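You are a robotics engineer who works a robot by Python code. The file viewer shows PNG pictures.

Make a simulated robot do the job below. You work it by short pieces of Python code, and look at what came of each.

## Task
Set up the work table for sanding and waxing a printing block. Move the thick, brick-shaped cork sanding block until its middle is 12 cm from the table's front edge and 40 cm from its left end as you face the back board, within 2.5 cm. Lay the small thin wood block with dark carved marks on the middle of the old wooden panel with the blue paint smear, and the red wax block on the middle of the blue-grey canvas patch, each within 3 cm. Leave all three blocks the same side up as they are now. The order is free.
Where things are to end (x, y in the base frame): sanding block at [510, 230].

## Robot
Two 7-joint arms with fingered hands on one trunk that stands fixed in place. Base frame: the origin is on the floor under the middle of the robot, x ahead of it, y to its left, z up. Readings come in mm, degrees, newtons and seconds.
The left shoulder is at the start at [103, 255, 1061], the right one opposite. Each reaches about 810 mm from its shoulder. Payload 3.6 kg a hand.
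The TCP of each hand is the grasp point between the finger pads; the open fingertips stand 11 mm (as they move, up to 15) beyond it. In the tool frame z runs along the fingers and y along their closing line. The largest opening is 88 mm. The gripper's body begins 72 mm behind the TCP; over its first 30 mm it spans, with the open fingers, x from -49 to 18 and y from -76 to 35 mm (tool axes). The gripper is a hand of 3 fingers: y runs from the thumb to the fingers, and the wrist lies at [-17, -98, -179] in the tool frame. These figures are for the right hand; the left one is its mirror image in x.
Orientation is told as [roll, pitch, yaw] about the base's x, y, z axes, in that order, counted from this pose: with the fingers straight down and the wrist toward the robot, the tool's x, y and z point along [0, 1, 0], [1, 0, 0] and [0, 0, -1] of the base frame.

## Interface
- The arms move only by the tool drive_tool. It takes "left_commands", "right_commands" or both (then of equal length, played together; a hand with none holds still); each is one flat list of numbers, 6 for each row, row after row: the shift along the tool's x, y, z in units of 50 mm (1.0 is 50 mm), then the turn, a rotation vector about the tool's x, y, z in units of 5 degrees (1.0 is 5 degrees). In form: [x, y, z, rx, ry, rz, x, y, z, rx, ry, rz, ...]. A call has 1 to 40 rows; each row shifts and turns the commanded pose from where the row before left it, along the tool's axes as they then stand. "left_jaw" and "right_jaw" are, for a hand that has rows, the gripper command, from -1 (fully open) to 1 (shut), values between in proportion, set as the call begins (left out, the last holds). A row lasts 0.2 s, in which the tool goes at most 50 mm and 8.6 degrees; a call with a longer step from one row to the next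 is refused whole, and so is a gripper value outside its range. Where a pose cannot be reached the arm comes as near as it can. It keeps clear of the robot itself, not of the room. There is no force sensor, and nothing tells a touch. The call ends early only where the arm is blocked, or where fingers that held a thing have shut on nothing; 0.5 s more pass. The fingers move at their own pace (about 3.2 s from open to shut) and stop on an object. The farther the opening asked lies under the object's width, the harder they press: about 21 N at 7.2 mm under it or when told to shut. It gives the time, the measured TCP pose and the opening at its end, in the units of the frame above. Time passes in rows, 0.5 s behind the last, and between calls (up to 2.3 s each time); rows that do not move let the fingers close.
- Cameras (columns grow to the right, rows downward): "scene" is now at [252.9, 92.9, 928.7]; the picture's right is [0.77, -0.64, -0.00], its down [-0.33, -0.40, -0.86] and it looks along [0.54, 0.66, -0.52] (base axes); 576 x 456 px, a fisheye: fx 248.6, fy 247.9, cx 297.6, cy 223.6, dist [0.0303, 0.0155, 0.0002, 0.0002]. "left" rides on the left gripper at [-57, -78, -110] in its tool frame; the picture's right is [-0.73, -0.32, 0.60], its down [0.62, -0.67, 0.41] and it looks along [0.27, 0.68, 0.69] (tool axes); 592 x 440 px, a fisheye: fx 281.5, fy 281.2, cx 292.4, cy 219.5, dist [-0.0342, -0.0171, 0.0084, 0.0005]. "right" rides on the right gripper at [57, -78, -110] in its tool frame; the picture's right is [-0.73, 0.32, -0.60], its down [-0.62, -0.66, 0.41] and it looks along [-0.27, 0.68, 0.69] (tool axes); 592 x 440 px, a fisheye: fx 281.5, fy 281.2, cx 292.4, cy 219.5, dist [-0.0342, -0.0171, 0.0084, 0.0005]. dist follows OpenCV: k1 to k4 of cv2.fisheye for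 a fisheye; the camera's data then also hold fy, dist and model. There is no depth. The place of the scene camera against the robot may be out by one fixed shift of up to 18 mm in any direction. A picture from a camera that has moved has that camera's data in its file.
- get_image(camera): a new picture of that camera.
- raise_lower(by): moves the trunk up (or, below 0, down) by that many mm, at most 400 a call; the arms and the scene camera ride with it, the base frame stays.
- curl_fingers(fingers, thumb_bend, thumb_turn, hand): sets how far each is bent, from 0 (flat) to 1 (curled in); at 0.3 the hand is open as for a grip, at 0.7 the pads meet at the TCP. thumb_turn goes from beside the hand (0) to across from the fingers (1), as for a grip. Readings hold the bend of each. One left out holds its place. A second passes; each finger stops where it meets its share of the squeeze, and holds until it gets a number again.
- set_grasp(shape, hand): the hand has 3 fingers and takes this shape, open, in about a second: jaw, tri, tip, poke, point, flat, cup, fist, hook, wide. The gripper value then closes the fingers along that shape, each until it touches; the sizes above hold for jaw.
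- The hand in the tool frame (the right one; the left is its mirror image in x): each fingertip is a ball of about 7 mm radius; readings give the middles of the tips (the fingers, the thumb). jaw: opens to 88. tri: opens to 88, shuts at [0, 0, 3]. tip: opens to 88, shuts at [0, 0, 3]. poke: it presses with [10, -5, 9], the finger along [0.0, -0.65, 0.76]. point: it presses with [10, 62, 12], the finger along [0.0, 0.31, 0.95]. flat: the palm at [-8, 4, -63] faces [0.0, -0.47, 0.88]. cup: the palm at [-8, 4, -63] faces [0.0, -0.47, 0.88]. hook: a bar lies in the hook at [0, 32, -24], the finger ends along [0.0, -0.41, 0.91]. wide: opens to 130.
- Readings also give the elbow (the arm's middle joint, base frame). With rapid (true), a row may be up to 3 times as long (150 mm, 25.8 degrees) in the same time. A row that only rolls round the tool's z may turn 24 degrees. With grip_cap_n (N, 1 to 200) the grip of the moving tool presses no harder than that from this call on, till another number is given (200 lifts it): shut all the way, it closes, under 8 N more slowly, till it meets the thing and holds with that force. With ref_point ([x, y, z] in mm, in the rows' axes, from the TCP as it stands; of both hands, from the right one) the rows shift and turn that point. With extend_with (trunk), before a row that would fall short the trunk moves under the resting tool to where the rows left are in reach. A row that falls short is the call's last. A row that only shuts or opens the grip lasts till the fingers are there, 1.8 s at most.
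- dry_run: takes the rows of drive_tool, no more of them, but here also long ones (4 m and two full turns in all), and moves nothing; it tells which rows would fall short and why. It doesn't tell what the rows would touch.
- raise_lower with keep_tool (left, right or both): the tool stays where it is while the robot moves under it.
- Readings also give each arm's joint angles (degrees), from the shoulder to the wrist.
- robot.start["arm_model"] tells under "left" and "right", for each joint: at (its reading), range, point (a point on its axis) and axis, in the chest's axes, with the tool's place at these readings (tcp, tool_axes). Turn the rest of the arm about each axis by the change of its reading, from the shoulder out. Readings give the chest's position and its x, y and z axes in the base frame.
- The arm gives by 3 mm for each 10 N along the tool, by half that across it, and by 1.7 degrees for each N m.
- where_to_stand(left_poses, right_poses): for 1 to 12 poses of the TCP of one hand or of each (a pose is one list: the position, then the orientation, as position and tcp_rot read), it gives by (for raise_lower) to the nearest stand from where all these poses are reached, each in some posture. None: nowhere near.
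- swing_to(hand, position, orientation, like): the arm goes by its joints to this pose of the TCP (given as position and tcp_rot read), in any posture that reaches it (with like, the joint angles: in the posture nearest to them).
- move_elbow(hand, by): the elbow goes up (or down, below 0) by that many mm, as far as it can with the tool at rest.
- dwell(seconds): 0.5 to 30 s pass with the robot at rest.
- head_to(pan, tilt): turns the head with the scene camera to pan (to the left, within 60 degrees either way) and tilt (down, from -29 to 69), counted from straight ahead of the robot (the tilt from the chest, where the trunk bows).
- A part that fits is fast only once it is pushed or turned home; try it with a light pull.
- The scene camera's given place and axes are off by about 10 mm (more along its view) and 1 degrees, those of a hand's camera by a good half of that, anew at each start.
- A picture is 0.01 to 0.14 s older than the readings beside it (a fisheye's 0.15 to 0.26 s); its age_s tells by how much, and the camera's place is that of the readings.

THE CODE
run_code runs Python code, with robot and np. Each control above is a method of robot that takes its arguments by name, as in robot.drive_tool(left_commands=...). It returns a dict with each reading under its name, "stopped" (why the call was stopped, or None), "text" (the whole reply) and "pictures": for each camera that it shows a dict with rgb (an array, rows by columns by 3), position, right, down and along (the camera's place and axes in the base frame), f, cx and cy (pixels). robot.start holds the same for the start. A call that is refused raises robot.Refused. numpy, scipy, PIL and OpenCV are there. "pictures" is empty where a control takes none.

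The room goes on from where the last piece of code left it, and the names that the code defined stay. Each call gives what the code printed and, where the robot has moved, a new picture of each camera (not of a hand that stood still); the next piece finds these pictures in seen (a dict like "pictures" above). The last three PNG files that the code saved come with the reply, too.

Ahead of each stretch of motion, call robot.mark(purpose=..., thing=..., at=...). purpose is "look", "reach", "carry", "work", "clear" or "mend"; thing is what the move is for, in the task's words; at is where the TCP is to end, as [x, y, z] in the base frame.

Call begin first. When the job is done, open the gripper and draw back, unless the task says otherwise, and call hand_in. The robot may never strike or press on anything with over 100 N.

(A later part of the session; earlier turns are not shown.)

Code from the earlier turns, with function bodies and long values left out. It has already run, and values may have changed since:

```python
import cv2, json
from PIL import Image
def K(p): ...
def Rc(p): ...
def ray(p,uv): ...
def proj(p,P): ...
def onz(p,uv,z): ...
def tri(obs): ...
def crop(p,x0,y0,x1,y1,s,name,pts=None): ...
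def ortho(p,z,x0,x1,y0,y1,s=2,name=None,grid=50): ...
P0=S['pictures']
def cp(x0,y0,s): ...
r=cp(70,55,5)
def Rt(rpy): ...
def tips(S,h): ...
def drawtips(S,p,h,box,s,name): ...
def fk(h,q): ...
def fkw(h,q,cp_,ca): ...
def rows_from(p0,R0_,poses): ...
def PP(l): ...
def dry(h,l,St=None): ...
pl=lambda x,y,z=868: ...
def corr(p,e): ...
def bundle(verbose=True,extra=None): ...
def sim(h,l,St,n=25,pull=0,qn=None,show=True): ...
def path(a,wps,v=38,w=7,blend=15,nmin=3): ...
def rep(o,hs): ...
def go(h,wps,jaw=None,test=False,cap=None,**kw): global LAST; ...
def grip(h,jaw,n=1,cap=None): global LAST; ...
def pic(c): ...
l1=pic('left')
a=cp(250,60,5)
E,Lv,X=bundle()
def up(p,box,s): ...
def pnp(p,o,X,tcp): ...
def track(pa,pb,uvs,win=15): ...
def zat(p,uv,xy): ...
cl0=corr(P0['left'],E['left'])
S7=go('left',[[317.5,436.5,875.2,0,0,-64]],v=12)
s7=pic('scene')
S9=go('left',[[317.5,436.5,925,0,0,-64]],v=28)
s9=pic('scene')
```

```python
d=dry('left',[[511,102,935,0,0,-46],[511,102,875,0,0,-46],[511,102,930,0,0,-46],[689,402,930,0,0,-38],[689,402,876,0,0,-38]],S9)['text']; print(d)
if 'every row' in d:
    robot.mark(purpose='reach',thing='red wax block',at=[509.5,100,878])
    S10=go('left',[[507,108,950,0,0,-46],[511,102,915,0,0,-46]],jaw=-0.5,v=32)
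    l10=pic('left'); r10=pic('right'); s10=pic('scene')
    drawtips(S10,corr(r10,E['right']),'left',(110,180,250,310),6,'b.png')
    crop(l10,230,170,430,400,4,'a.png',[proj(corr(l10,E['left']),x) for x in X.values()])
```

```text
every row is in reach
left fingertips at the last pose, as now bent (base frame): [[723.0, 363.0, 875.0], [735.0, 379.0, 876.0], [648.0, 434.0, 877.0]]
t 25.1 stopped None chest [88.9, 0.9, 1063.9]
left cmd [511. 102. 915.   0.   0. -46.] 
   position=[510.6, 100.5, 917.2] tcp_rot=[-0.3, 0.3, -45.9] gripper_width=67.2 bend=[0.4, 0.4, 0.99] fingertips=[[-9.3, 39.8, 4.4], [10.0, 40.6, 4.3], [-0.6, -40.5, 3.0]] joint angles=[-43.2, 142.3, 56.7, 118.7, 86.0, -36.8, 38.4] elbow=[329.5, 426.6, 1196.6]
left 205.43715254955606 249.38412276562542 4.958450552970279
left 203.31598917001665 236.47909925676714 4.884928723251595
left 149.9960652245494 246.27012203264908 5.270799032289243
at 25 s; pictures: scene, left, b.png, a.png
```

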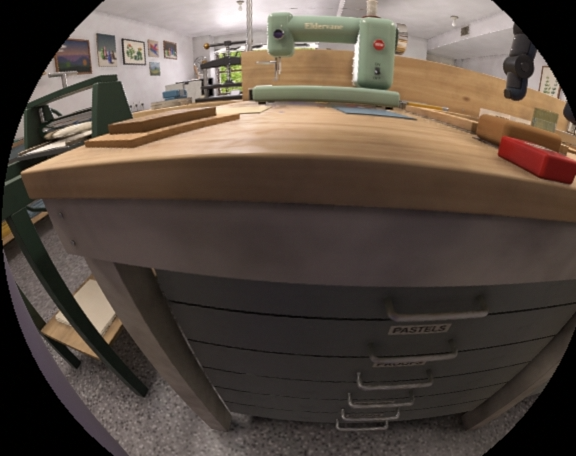

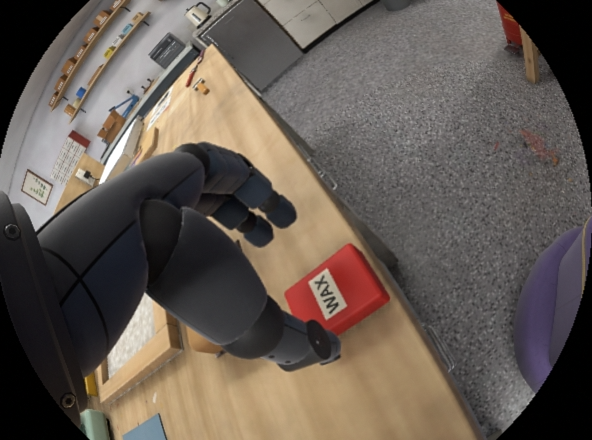

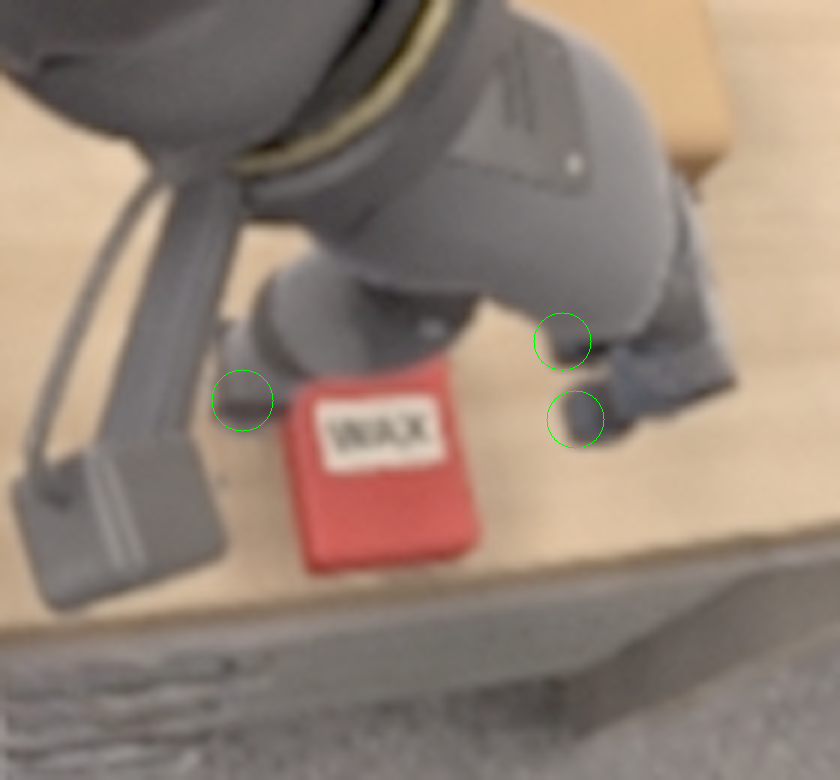

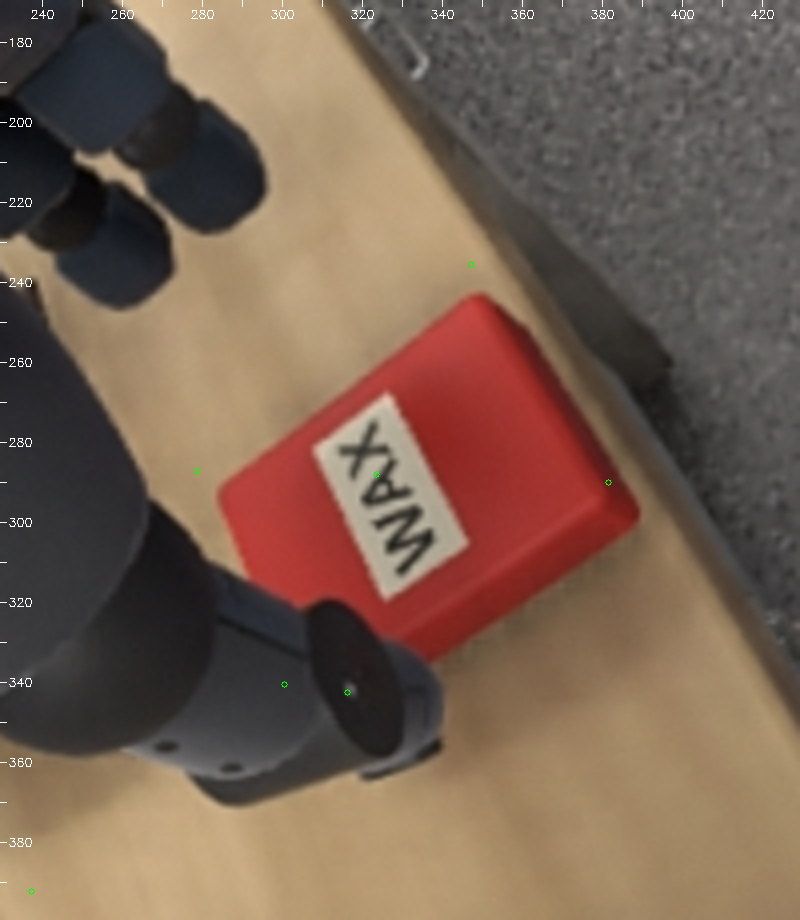

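```python
S11=go('left',[[510.5,102,873.5,0,0,-46]],v=20)
if S11 and not S11['stopped'] and abs(S11['left_position'][2]-876)<4:
    S12=grip('left',1,cap=12)
    l12=pic('left'); r12=pic('right'); s12=pic('scene')
    crop(s12,470,80,576,200,7,'c.png')
```

```text
t 26.6 stopped None chest [88.9, 0.9, 1064.0]
left cmd [510.5 102.  873.5   0.    0.  -46. ] 
   position=[508.9, 100.6, 875.5] tcp_rot=[-0.3, 0.2, -45.9] gripper_width=67.2 bend=[0.4, 0.4, 0.99] fingertips=[[-9.3, 39.8, 4.4], [10.0, 40.6, 4.3], [-0.6, -40.5, 3.0]] joint angles=[-47.7, 143.2, 53.9, 119.6, 75.1, -33.7, 45.8] elbow=[340.2, 422.6, 1177.4]
t 28.7 stopped None chest [88.9, 0.9, 1064.0]
left cmd [510.5 102.  873.5   0.    0.  -46. ] 
   position=[508.9, 100.7, 875.5] tcp_rot=[-0.2, 0.2, -45.9] gripper_width=36.9 bend=[0.53, 0.52, 1.0] fingertips=[[-10.0, 26.8, 4.4], [9.7, 25.5, 4.6], [0.0, -28.7, 3.1]] joint angles=[-47.7, 143.2, 53.9, 119.6, 75.1, -33.7, 45.8] elbow=[340.2, 422.6, 1177.4]
at 29 s; pictures: scene, left, c.png
```

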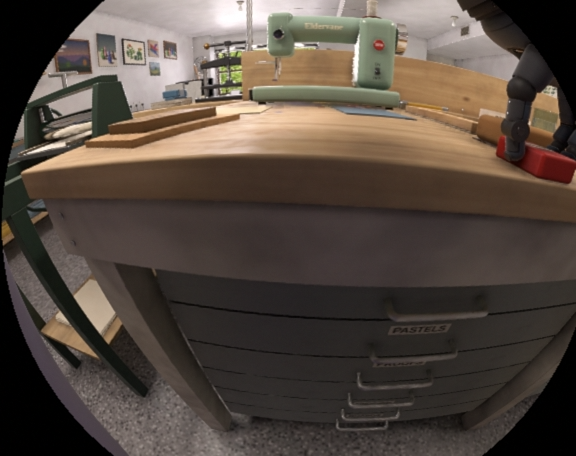

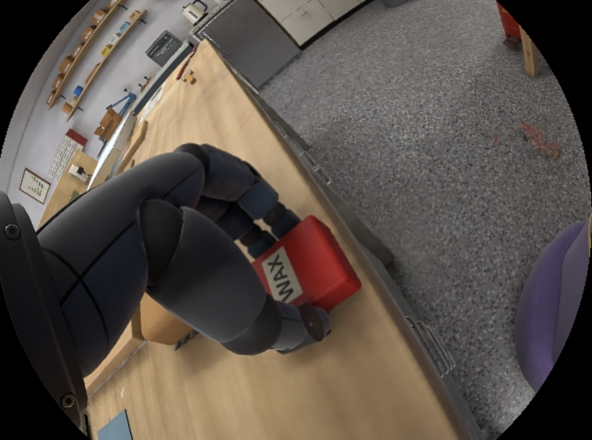

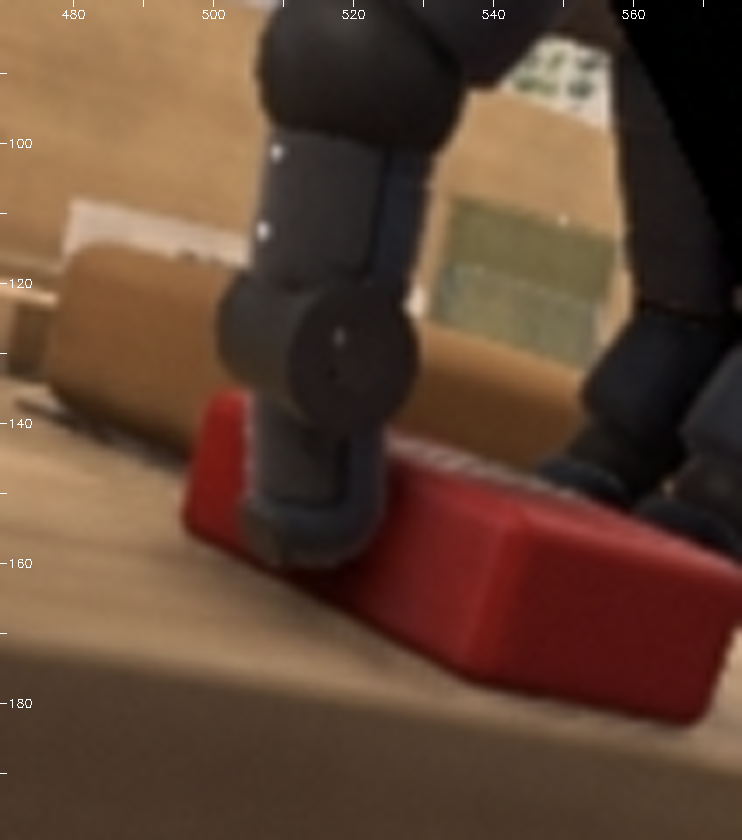

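```python
robot.mark(purpose='carry',thing='red wax block',at=[688,400,877])
S13=go('left',[[510.5,103,938,0,0,-46],[689,402,938,0,0,-38],[689,402,895,0,0,-38]],v=30)
if S13:
    l13=pic('left'); s13=pic('scene'); r13=pic('right')
    crop(l13,150,130,500,440,3,'a.png',[proj(corr(l13,E['left']),x) for x in X.values()])
    crop(s13,320,60,430,130,9,'c.png',[proj(corr(s13,E['scene']),X['cv_'+k]) for k in('BL','BR','FL','FR')])
```

```text
t 32.9 stopped None chest [87.9, 1.5, 1065.5]
left cmd [689. 402. 895.   0.   0. -38.] 
   position=[688.2, 401.9, 895.6] tcp_rot=[-0.1, 0.0, -37.8] gripper_width=36.7 bend=[0.53, 0.52, 1.0] fingertips=[[-10.1, 24.6, 4.4], [10.1, 24.7, 4.1], [0.0, -28.7, 3.1]] joint angles=[-64.4, 131.7, 66.6, 55.8, 128.7, -53.8, -42.0] elbow=[327.2, 467.9, 1104.1]
at 33 s; pictures: scene, left, a.png, c.png
```

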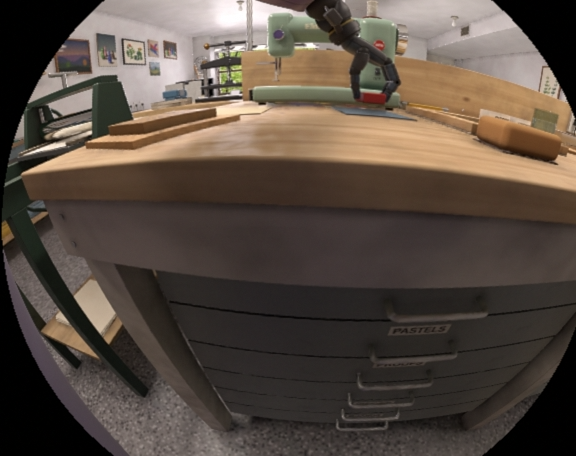

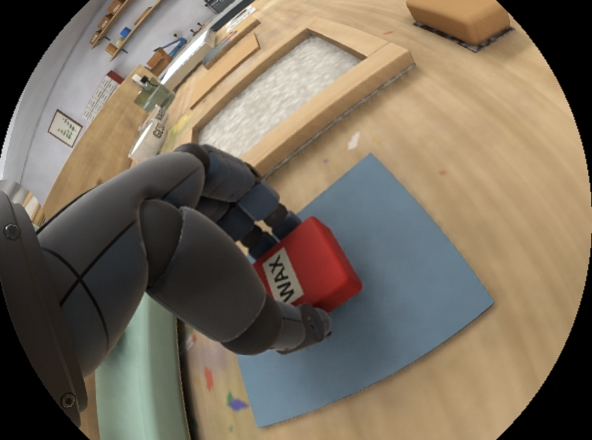

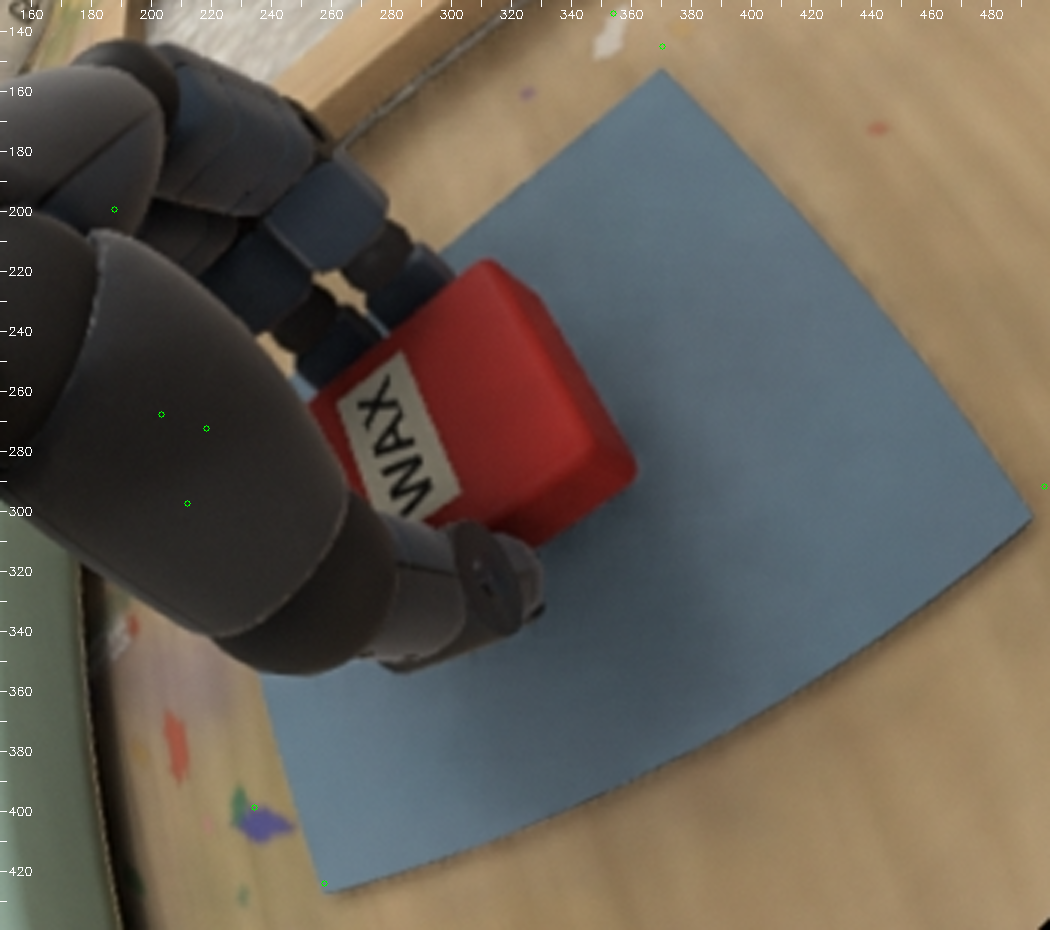

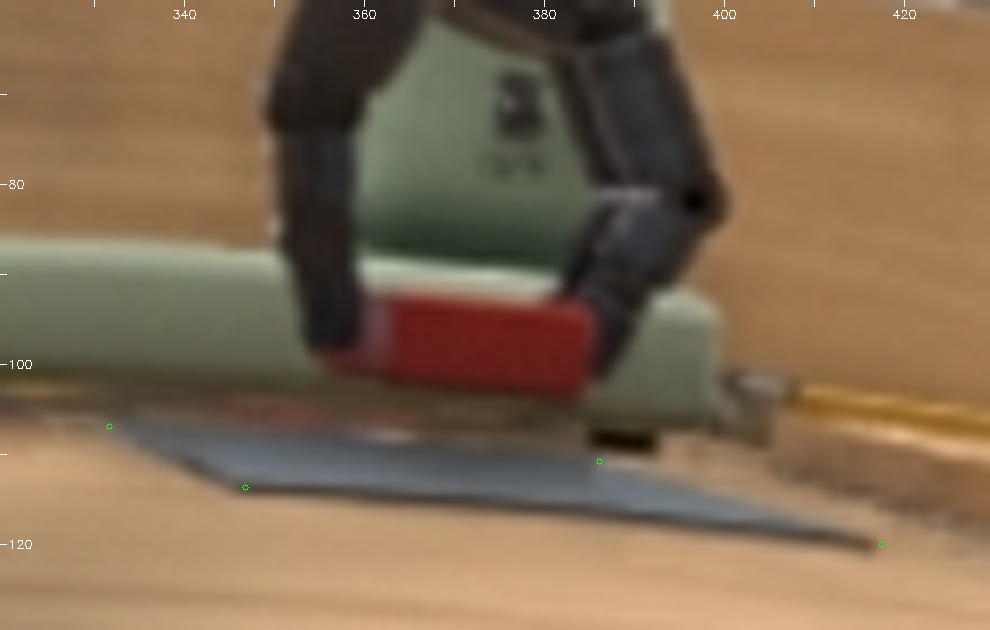

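```python
S14=go('left',[[688.5,402,874.6,0,0,-38]],v=12)
s14=pic('scene'); l14=pic('left')
cs=corr(s14,E['scene']); xt=Rt([0,0,-38])[:,0]; yt=Rt([0,0,-38])[:,1]; c0=np.array([*S14['left_position'][:2],864])
crop(s14,320,70,430,130,9,'c.png',[proj(cs,c0-29*xt+k*20*yt) for k in(-1,1)])
```

```text
t 34.1 stopped None chest [88.2, -0.4, 1064.4]
left cmd [688.5 402.  874.6   0.    0.  -38. ] 
   position=[687.2, 400.1, 878.4] tcp_rot=[0.0, -0.1, -37.8] gripper_width=36.6 bend=[0.53, 0.52, 1.0] fingertips=[[-10.1, 24.6, 4.4], [10.1, 24.7, 4.1], [0.0, -28.7, 3.1]] joint angles=[-64.1, 132.0, 62.1, 56.6, 132.5, -50.4, -43.8] elbow=[329.1, 467.6, 1100.9]
at 34 s; pictures: scene, left, c.png
```

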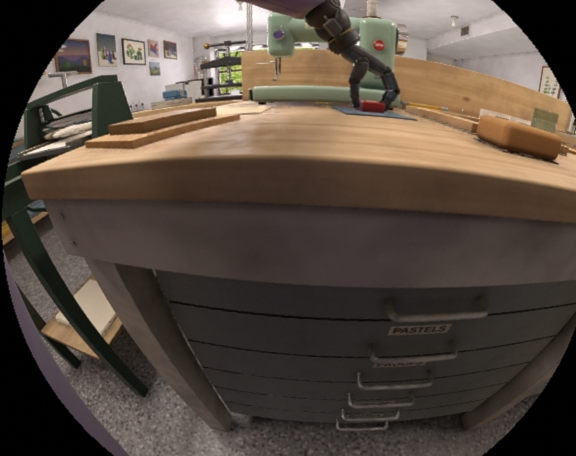

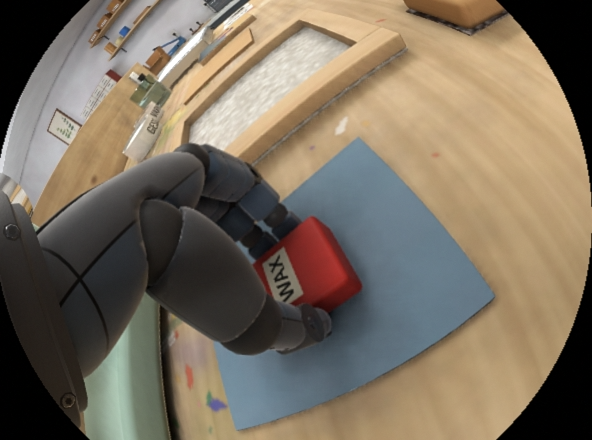

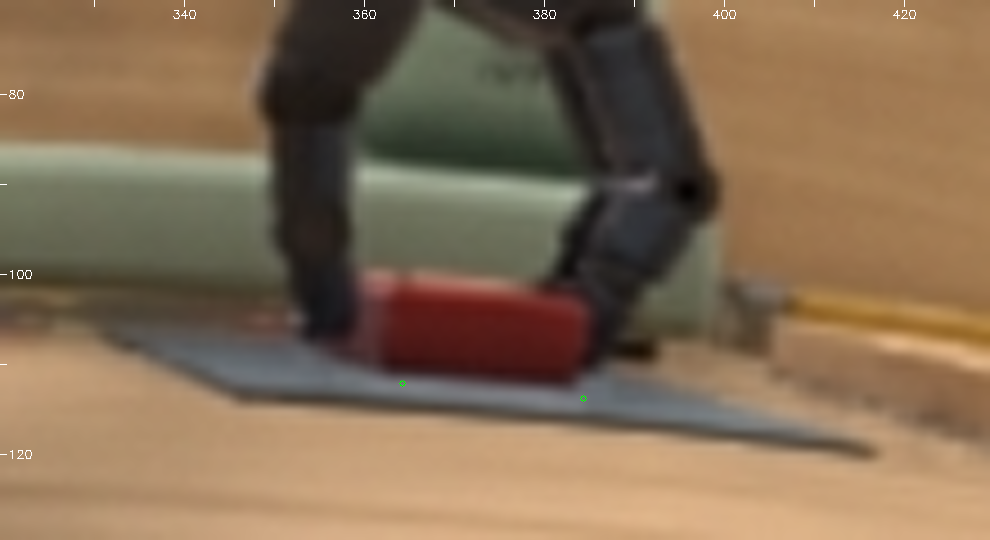

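```python
S15=go('left',[[688.5,402,872.6,0,0,-38]],v=12)
robot.mark(purpose='clear',thing='red wax block',at=[450,430,1070])
S16=grip('left',-0.6)
if S16['left_gripper_width']>58:
    S17=go('left',[[686,402,950,0,0,-38],[450,430,1070,0,0,-15]],jaw=-1,v=34,blend=20)
    l17=pic('left'); r17=pic('right')
    ortho(corr(l17,E['left']),882,450,820,20,540,2,'a.png',grid=20)
```

```text
t 35.2 stopped None chest [87.8, -0.6, 1064.4]
left cmd [688.5 402.  872.6   0.    0.  -38. ] 
   position=[687.4, 400.3, 878.1] tcp_rot=[0.0, -0.2, -37.8] gripper_width=36.5 bend=[0.54, 0.52, 1.0] fingertips=[[-10.1, 24.6, 4.4], [10.1, 24.7, 4.1], [0.0, -28.7, 3.1]] joint angles=[-64.3, 132.1, 62.2, 56.3, 132.6, -50.5, -44.0] elbow=[328.5, 467.5, 1101.0]
t 36.5 stopped None chest [88.6, -0.1, 1064.3]
left cmd [688.5 402.  872.6   0.    0.  -38. ] 
   position=[686.4, 400.5, 874.1] tcp_rot=[-0.1, 0.1, -37.8] gripper_width=71.5 bend=[0.37, 0.37, 0.98] fingertips=[[-10.0, 43.1, 3.1], [10.1, 42.1, 3.0], [-0.1, -43.5, 2.7]] joint angles=[-64.5, 132.0, 62.1, 56.6, 132.5, -50.2, -44.0] elbow=[327.7, 471.8, 1098.6]
t 39.6 stopped None chest [87.1, 2.1, 1064.7]
left cmd [ 450.  430. 1070.    0.    0.  -15.] 
   position=[448.4, 429.7, 1070.8] tcp_rot=[-0.1, -0.3, -15.0] gripper_width=80.7 bend=[0.3, 0.36, 0.98] fingertips=[[-10.7, 52.1, 3.0], [10.2, 51.9, 3.2], [-0.2, -51.8, 1.4]] joint angles=[-5.5, 93.1, 54.2, 112.6, 99.8, -85.3, 12.6] elbow=[134.7, 565.1, 1092.4]
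at 40 s; pictures: scene, left, a.png
```

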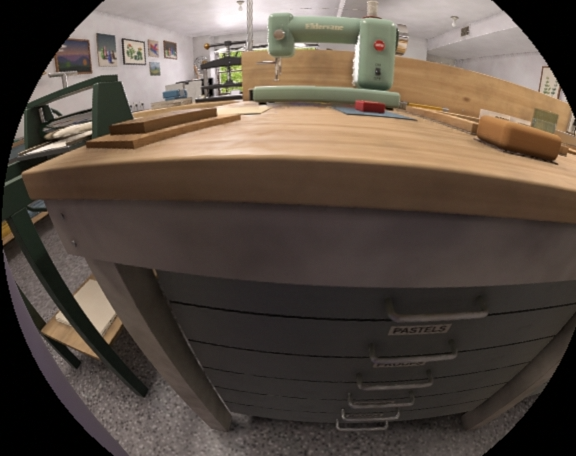

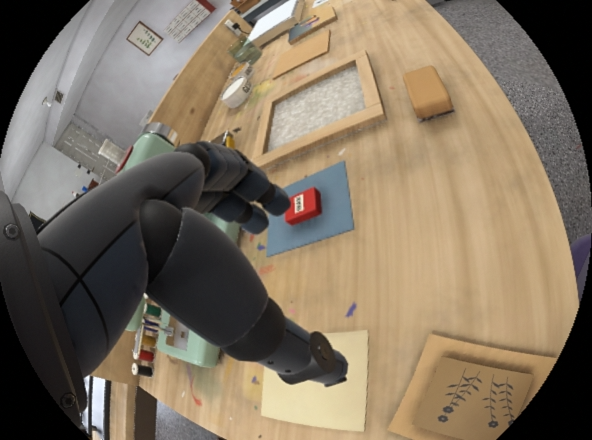

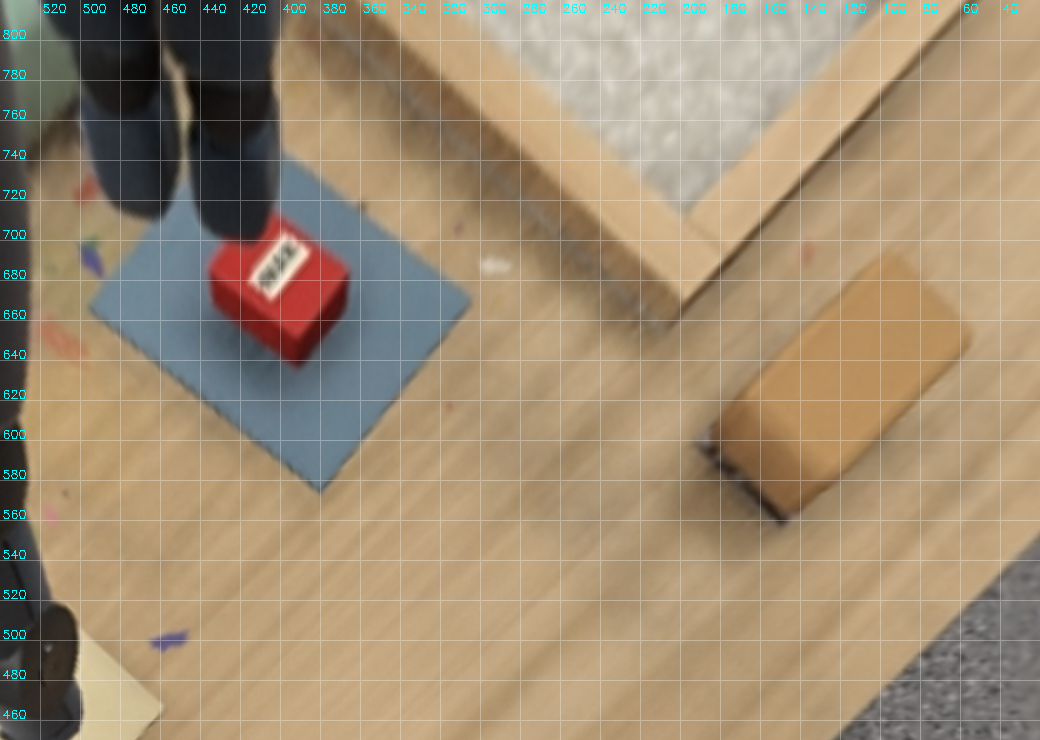

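```python
cr0=corr(P0['right'],E['right']); cl1=corr(l1,E['left']); cl13=corr(l13,E['left'])
print('r0',onz(cr0,r(518,808),864).round(1),onz(cr0,r(788,800),864).round(1),onz(cr0,r(495,635),864).round(1))
print('l1',onz(cl1,a(651,452),864).round(1),onz(cl1,a(358,695),864).round(1))
s17=pic('scene'); cs=corr(s17,E['scene'])
def box(c,yaw,L,W,z0,z1):
    u=np.array([np.cos(np.radians(yaw)),np.sin(np.radians(yaw))]); v=np.array([-u[1],u[0]])
    return np.array([[*(np.array(c)+i*L/2*u+j*W/2*v),z] for z in(z0,z1) for i,j in((-1,-1),(1,-1),(1,1),(-1,1))])
def drawbox(p,B,s=6,m=15):
    uv=proj(p,B); x0,y0=np.maximum(uv.min(0).astype(int)-m,0); x1,y1=uv.max(0).astype(int)+m
    s=500/max(x1-x0,y1-y0)
    im=cv2.resize(p['rgb'][y0:y1,x0:x1],None,fx=s,fy=s,interpolation=cv2.INTER_CUBIC); q=((uv-[x0,y0]+.5)*s).astype(int)
    for i in range(4):
        for A_,B_ in((i,(i+1)%4),(4+i,4+(i+1)%4),(i,i+4)): cv2.line(im,tuple(map(int,q[A_])),tuple(map(int,q[B_])),(0,255,0),1)
    o=np.zeros((502,502,3),np.uint8); o[:im.shape[0],:im.shape[1]]=im; return o
B=box((621,124),-46,96,58,864,895)
Image.fromarray(np.vstack([np.hstack([drawbox(cr0,B),drawbox(cl1,B)]),np.hstack([drawbox(cs,B),drawbox(cl0,B)])])).save('a.png')
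```

```text
r0 [567.7 134.6 864. ] [638.8  63.9 864. ] [613.  179.7 864. ]
l1 [568.1 136.  864. ] [614.  182.5 864. ]
at 42 s; pictures: a.png
```

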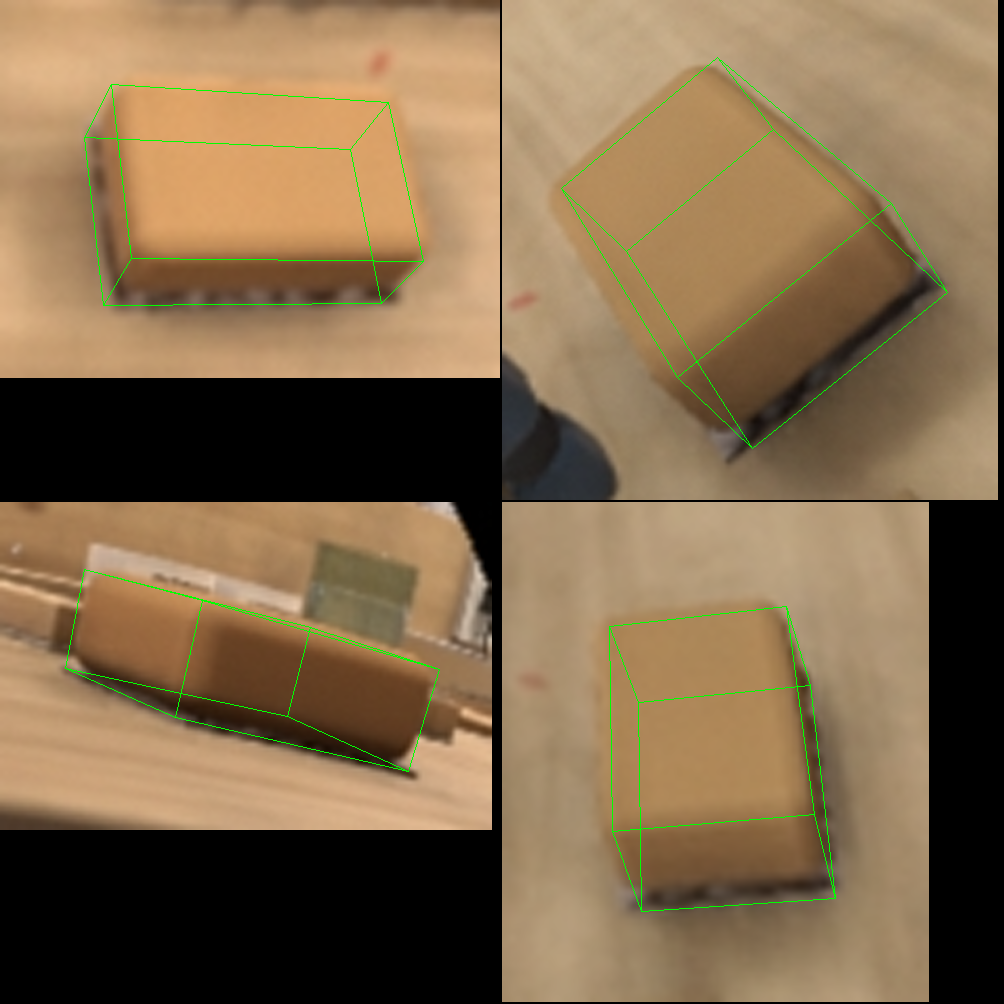

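```python
robot.mark(purpose='reach',thing='cork sanding block',at=[626,123,882])
S18=go('right',[[621,121,975,0,0,45],[626.5,123,925,0,0,45]],v=34)
if S18:
    r18=pic('right'); l18=pic('left'); s18=pic('scene')
    B=box((626.3,122.7),-45,100,65,864,896)
    Image.fromarray(np.hstack([drawbox(corr(r18,E['right']),B),drawbox(corr(l18,E['left']),B)])).save('a.png')
    drawtips(S18,corr(l18,E['left']),'right',(360,10,490,140),6,'b.png')
```

```text
t 44.8 stopped None chest [86.2, 1.3, 1065.6]
right cmd [626.5 123.  925.    0.    0.   45. ] 
   position=[627.1, 122.3, 924.9] tcp_rot=[0.1, 0.1, 45.0] gripper_width=87.6 bend=[0.3, 0.3, 0.97] fingertips=[[10.1, 50.7, 2.3], [-9.7, 50.3, 3.2], [-0.8, -51.4, 1.3]] joint angles=[106.7, -4.0, -87.5, 59.3, -100.4, 59.1, -158.3] elbow=[409.6, -204.9, 1086.3]
right 389.524780579947 83.88775486641296 4.3264979165307365
right 388.00837355981247 77.70416858214574 4.172244170509612
right 445.14653198573865 61.14754161615724 4.237536171858915
at 45 s; pictures: scene, right, a.png, b.png
```

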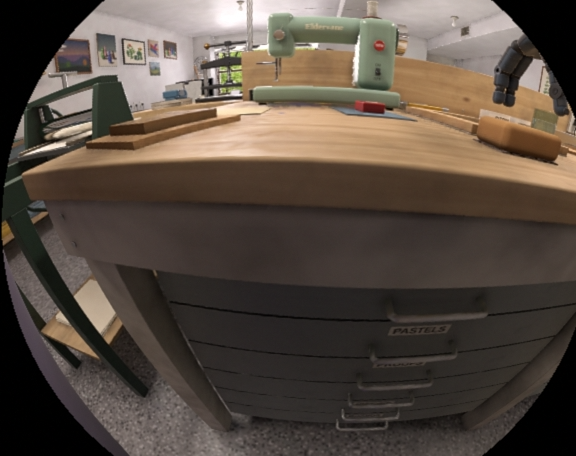

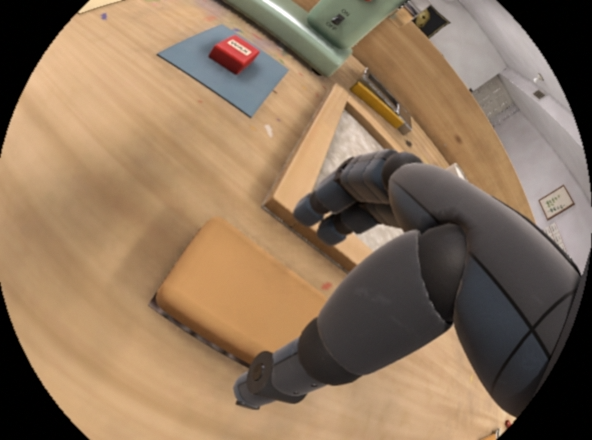

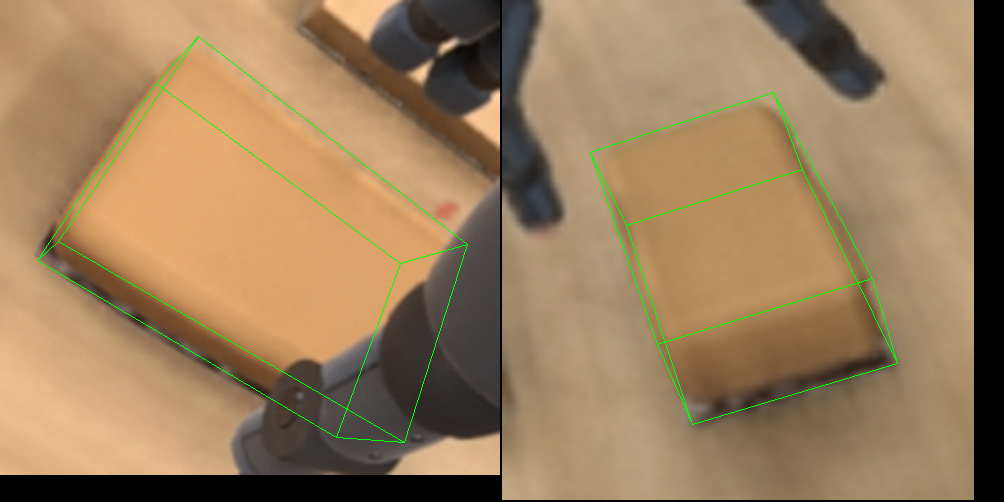

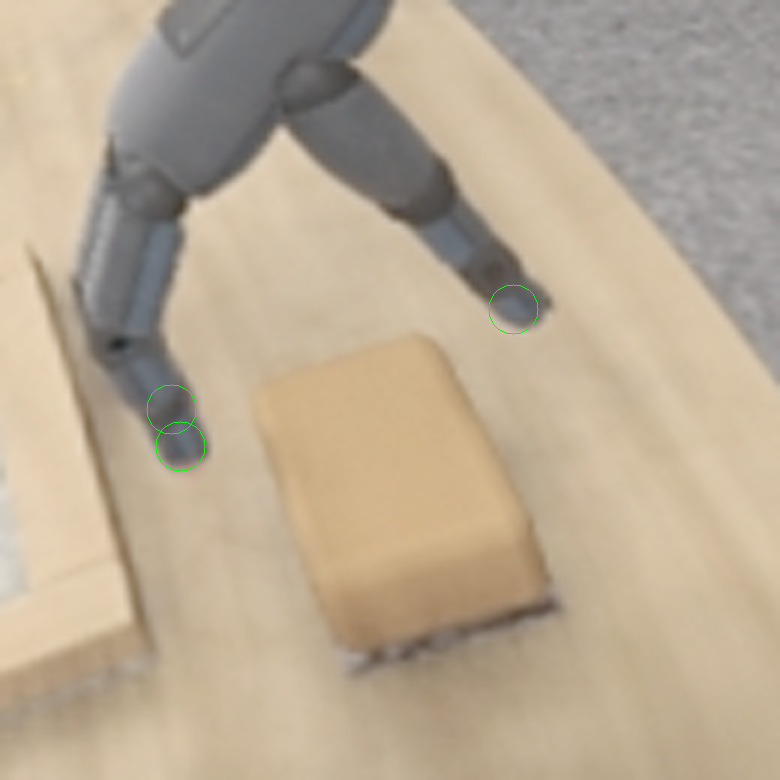

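```python
S19=go('right',[[625.5,122,882,0,0,45]],v=20)
if S19 and not S19['stopped'] and abs(S19['right_position'][2]-883)<3.5:
    S20=grip('right',1,cap=12)
    l20=pic('left'); s20=pic('scene')
    crop(s20,460,60,576,180,7,'c.png'); crop(l20,370,20,490,140,6,'b.png')
```

```text
t 49.0 stopped None chest [86.2, 1.3, 1065.6]
right cmd [625.5 122.  882.    0.    0.   45. ] 
   position=[624.9, 120.5, 883.6] tcp_rot=[0.1, 0.2, 44.7] gripper_width=87.6 bend=[0.3, 0.3, 0.97] fingertips=[[10.1, 50.7, 2.3], [-9.7, 50.3, 3.2], [-0.8, -51.4, 1.3]] joint angles=[103.0, -3.0, -90.2, 61.3, -103.6, 55.5, -156.1] elbow=[415.9, -205.2, 1064.6]
t 51.0 stopped None chest [86.3, 1.3, 1065.6]
right cmd [625.5 122.  882.    0.    0.   45. ] 
   position=[625.0, 120.2, 883.5] tcp_rot=[0.1, 0.2, 44.7] gripper_width=60.8 bend=[0.43, 0.42, 0.99] fingertips=[[9.6, 36.5, 4.0], [-10.2, 37.1, 3.7], [0.4, -38.4, 2.5]] joint angles=[103.0, -3.0, -90.2, 61.3, -103.5, 55.5, -156.2] elbow=[415.9, -205.2, 1064.6]
at 51 s; pictures: scene, right, c.png, b.png
```

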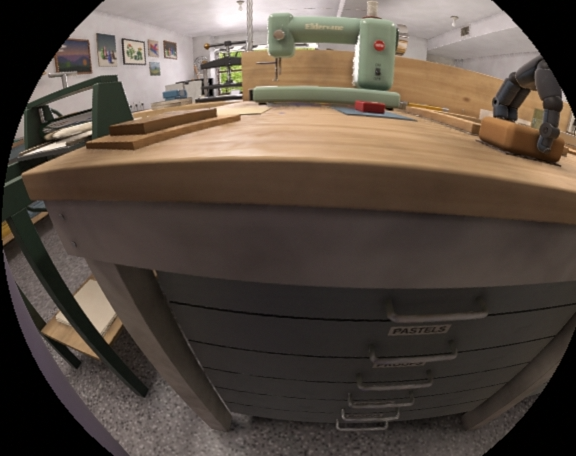

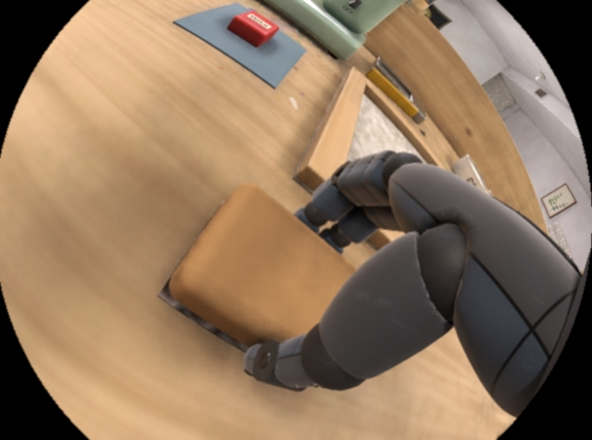

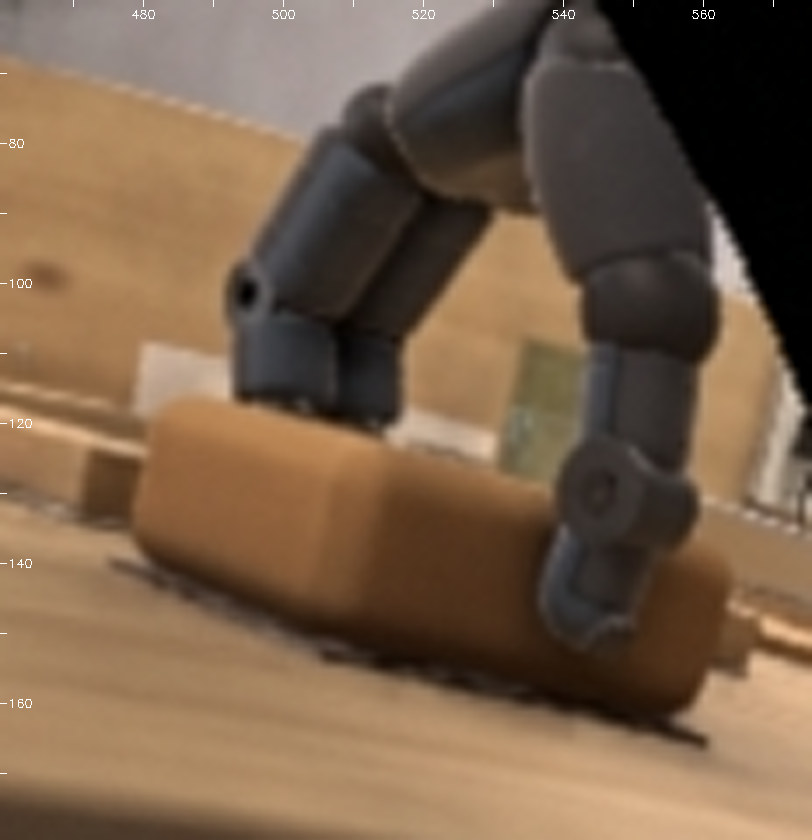

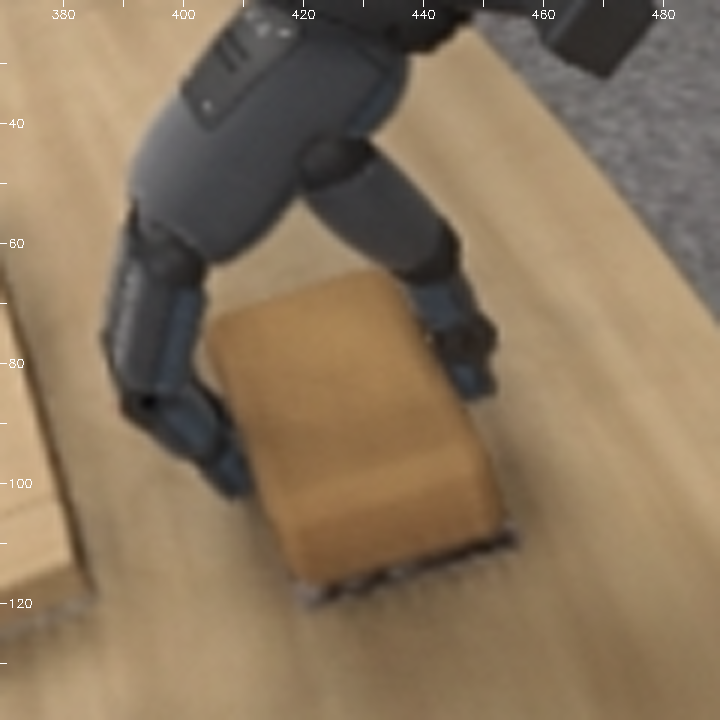

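```python
robot.mark(purpose='carry',thing='cork sanding block',at=[510,230,883])
S21=go('right',[[625,122.5,917,0,0,45],[510.5,230.5,917,0,0,45],[510.5,230.5,881.8,0,0,45]],v=18,blend=12)
if S21:
    l21=pic('left'); s21=pic('scene'); r21=pic('right')
    B=box((510,230),-45,100,65,863,895)
    Image.fromarray(np.hstack([drawbox(corr(s21,E['scene']),B),drawbox(corr(l21,E['left']),B)])).save('a.png')
```

```text
t 54.7 stopped None chest [86.0, 1.7, 1065.6]
right cmd [510.5 230.5 881.8   0.    0.   45. ] 
   position=[510.4, 229.0, 883.8] tcp_rot=[0.1, 0.2, 44.9] gripper_width=60.8 bend=[0.43, 0.42, 0.99] fingertips=[[9.6, 36.5, 4.0], [-10.2, 37.1, 3.7], [0.4, -38.4, 2.5]] joint angles=[106.3, -16.6, -93.9, 68.2, -111.2, 59.4, -132.2] elbow=[396.1, -135.7, 1078.1]
at 55 s; pictures: scene, right, a.png
```

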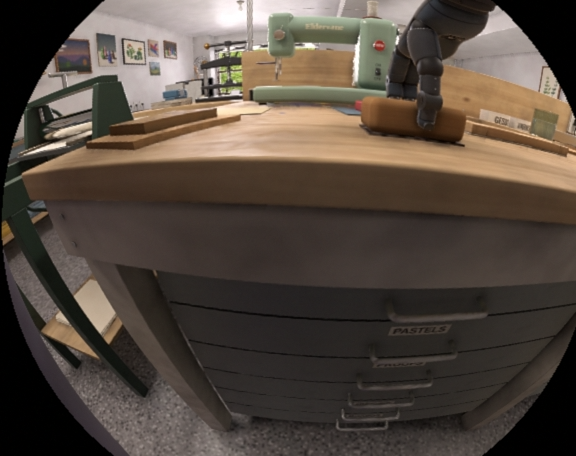

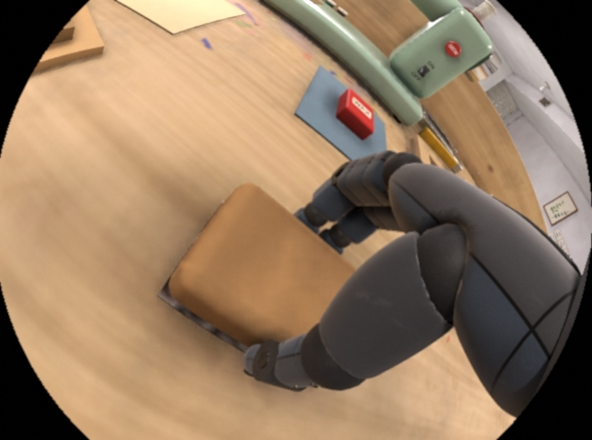

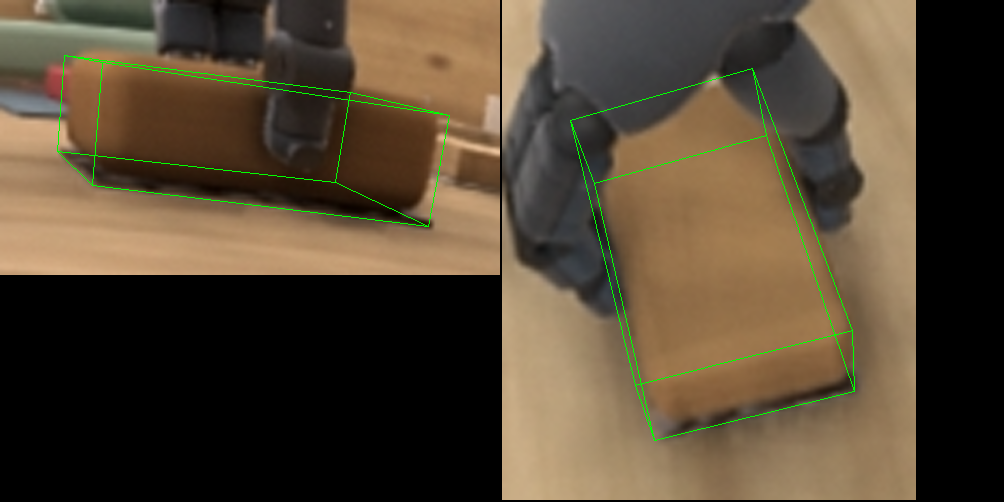

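```python
robot.mark(purpose='clear',thing='cork sanding block',at=[470,110,1040])
S22=grip('right',-1)
if S22['right_gripper_width']>76:
    S23=go('right',[[510,230,955,0,0,45],[470,110,1040,0,0,30]],v=30,blend=18)
    lf=pic('left'); rf=pic('right'); sf=pic('scene')
    ortho(corr(lf,E['left']),864,120,900,0,700,1.4,'a.png')
    ortho(corr(rf,E['right']),864,120,900,0,700,1.4,'b.png')
    Image.fromarray(np.hstack([drawbox(corr(sf,E['scene']),B),drawbox(corr(lf,E['left']),B),drawbox(corr(rf,E['right']),B)])).save('c.png')
```

```text
t 56.4 stopped None chest [86.0, 1.6, 1065.6]
right cmd [510.5 230.5 881.8   0.    0.   45. ] 
   position=[510.6, 228.6, 884.0] tcp_rot=[0.1, 0.3, 44.8] gripper_width=88.1 bend=[0.3, 0.3, 0.97] fingertips=[[10.2, 51.2, 4.1], [-10.7, 51.9, 4.2], [-0.8, -51.5, 0.9]] joint angles=[106.4, -16.6, -93.9, 68.2, -111.2, 59.4, -132.2] elbow=[389.9, -138.8, 1081.6]
t 58.8 stopped None chest [85.9, 1.2, 1065.5]
right cmd [ 470.  110. 1040.    0.    0.   30.] 
   position=[469.7, 108.1, 1041.7] tcp_rot=[0.1, 0.0, 30.0] gripper_width=88.1 bend=[0.3, 0.3, 0.97] fingertips=[[10.2, 51.2, 4.1], [-10.7, 51.9, 4.2], [-0.8, -51.5, 0.9]] joint angles=[127.1, 3.6, -85.0, 96.6, -98.9, 77.7, -112.4] elbow=[387.9, -242.1, 1193.4]
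at 59 s; pictures: scene, right, a.png, b.png, c.png
```

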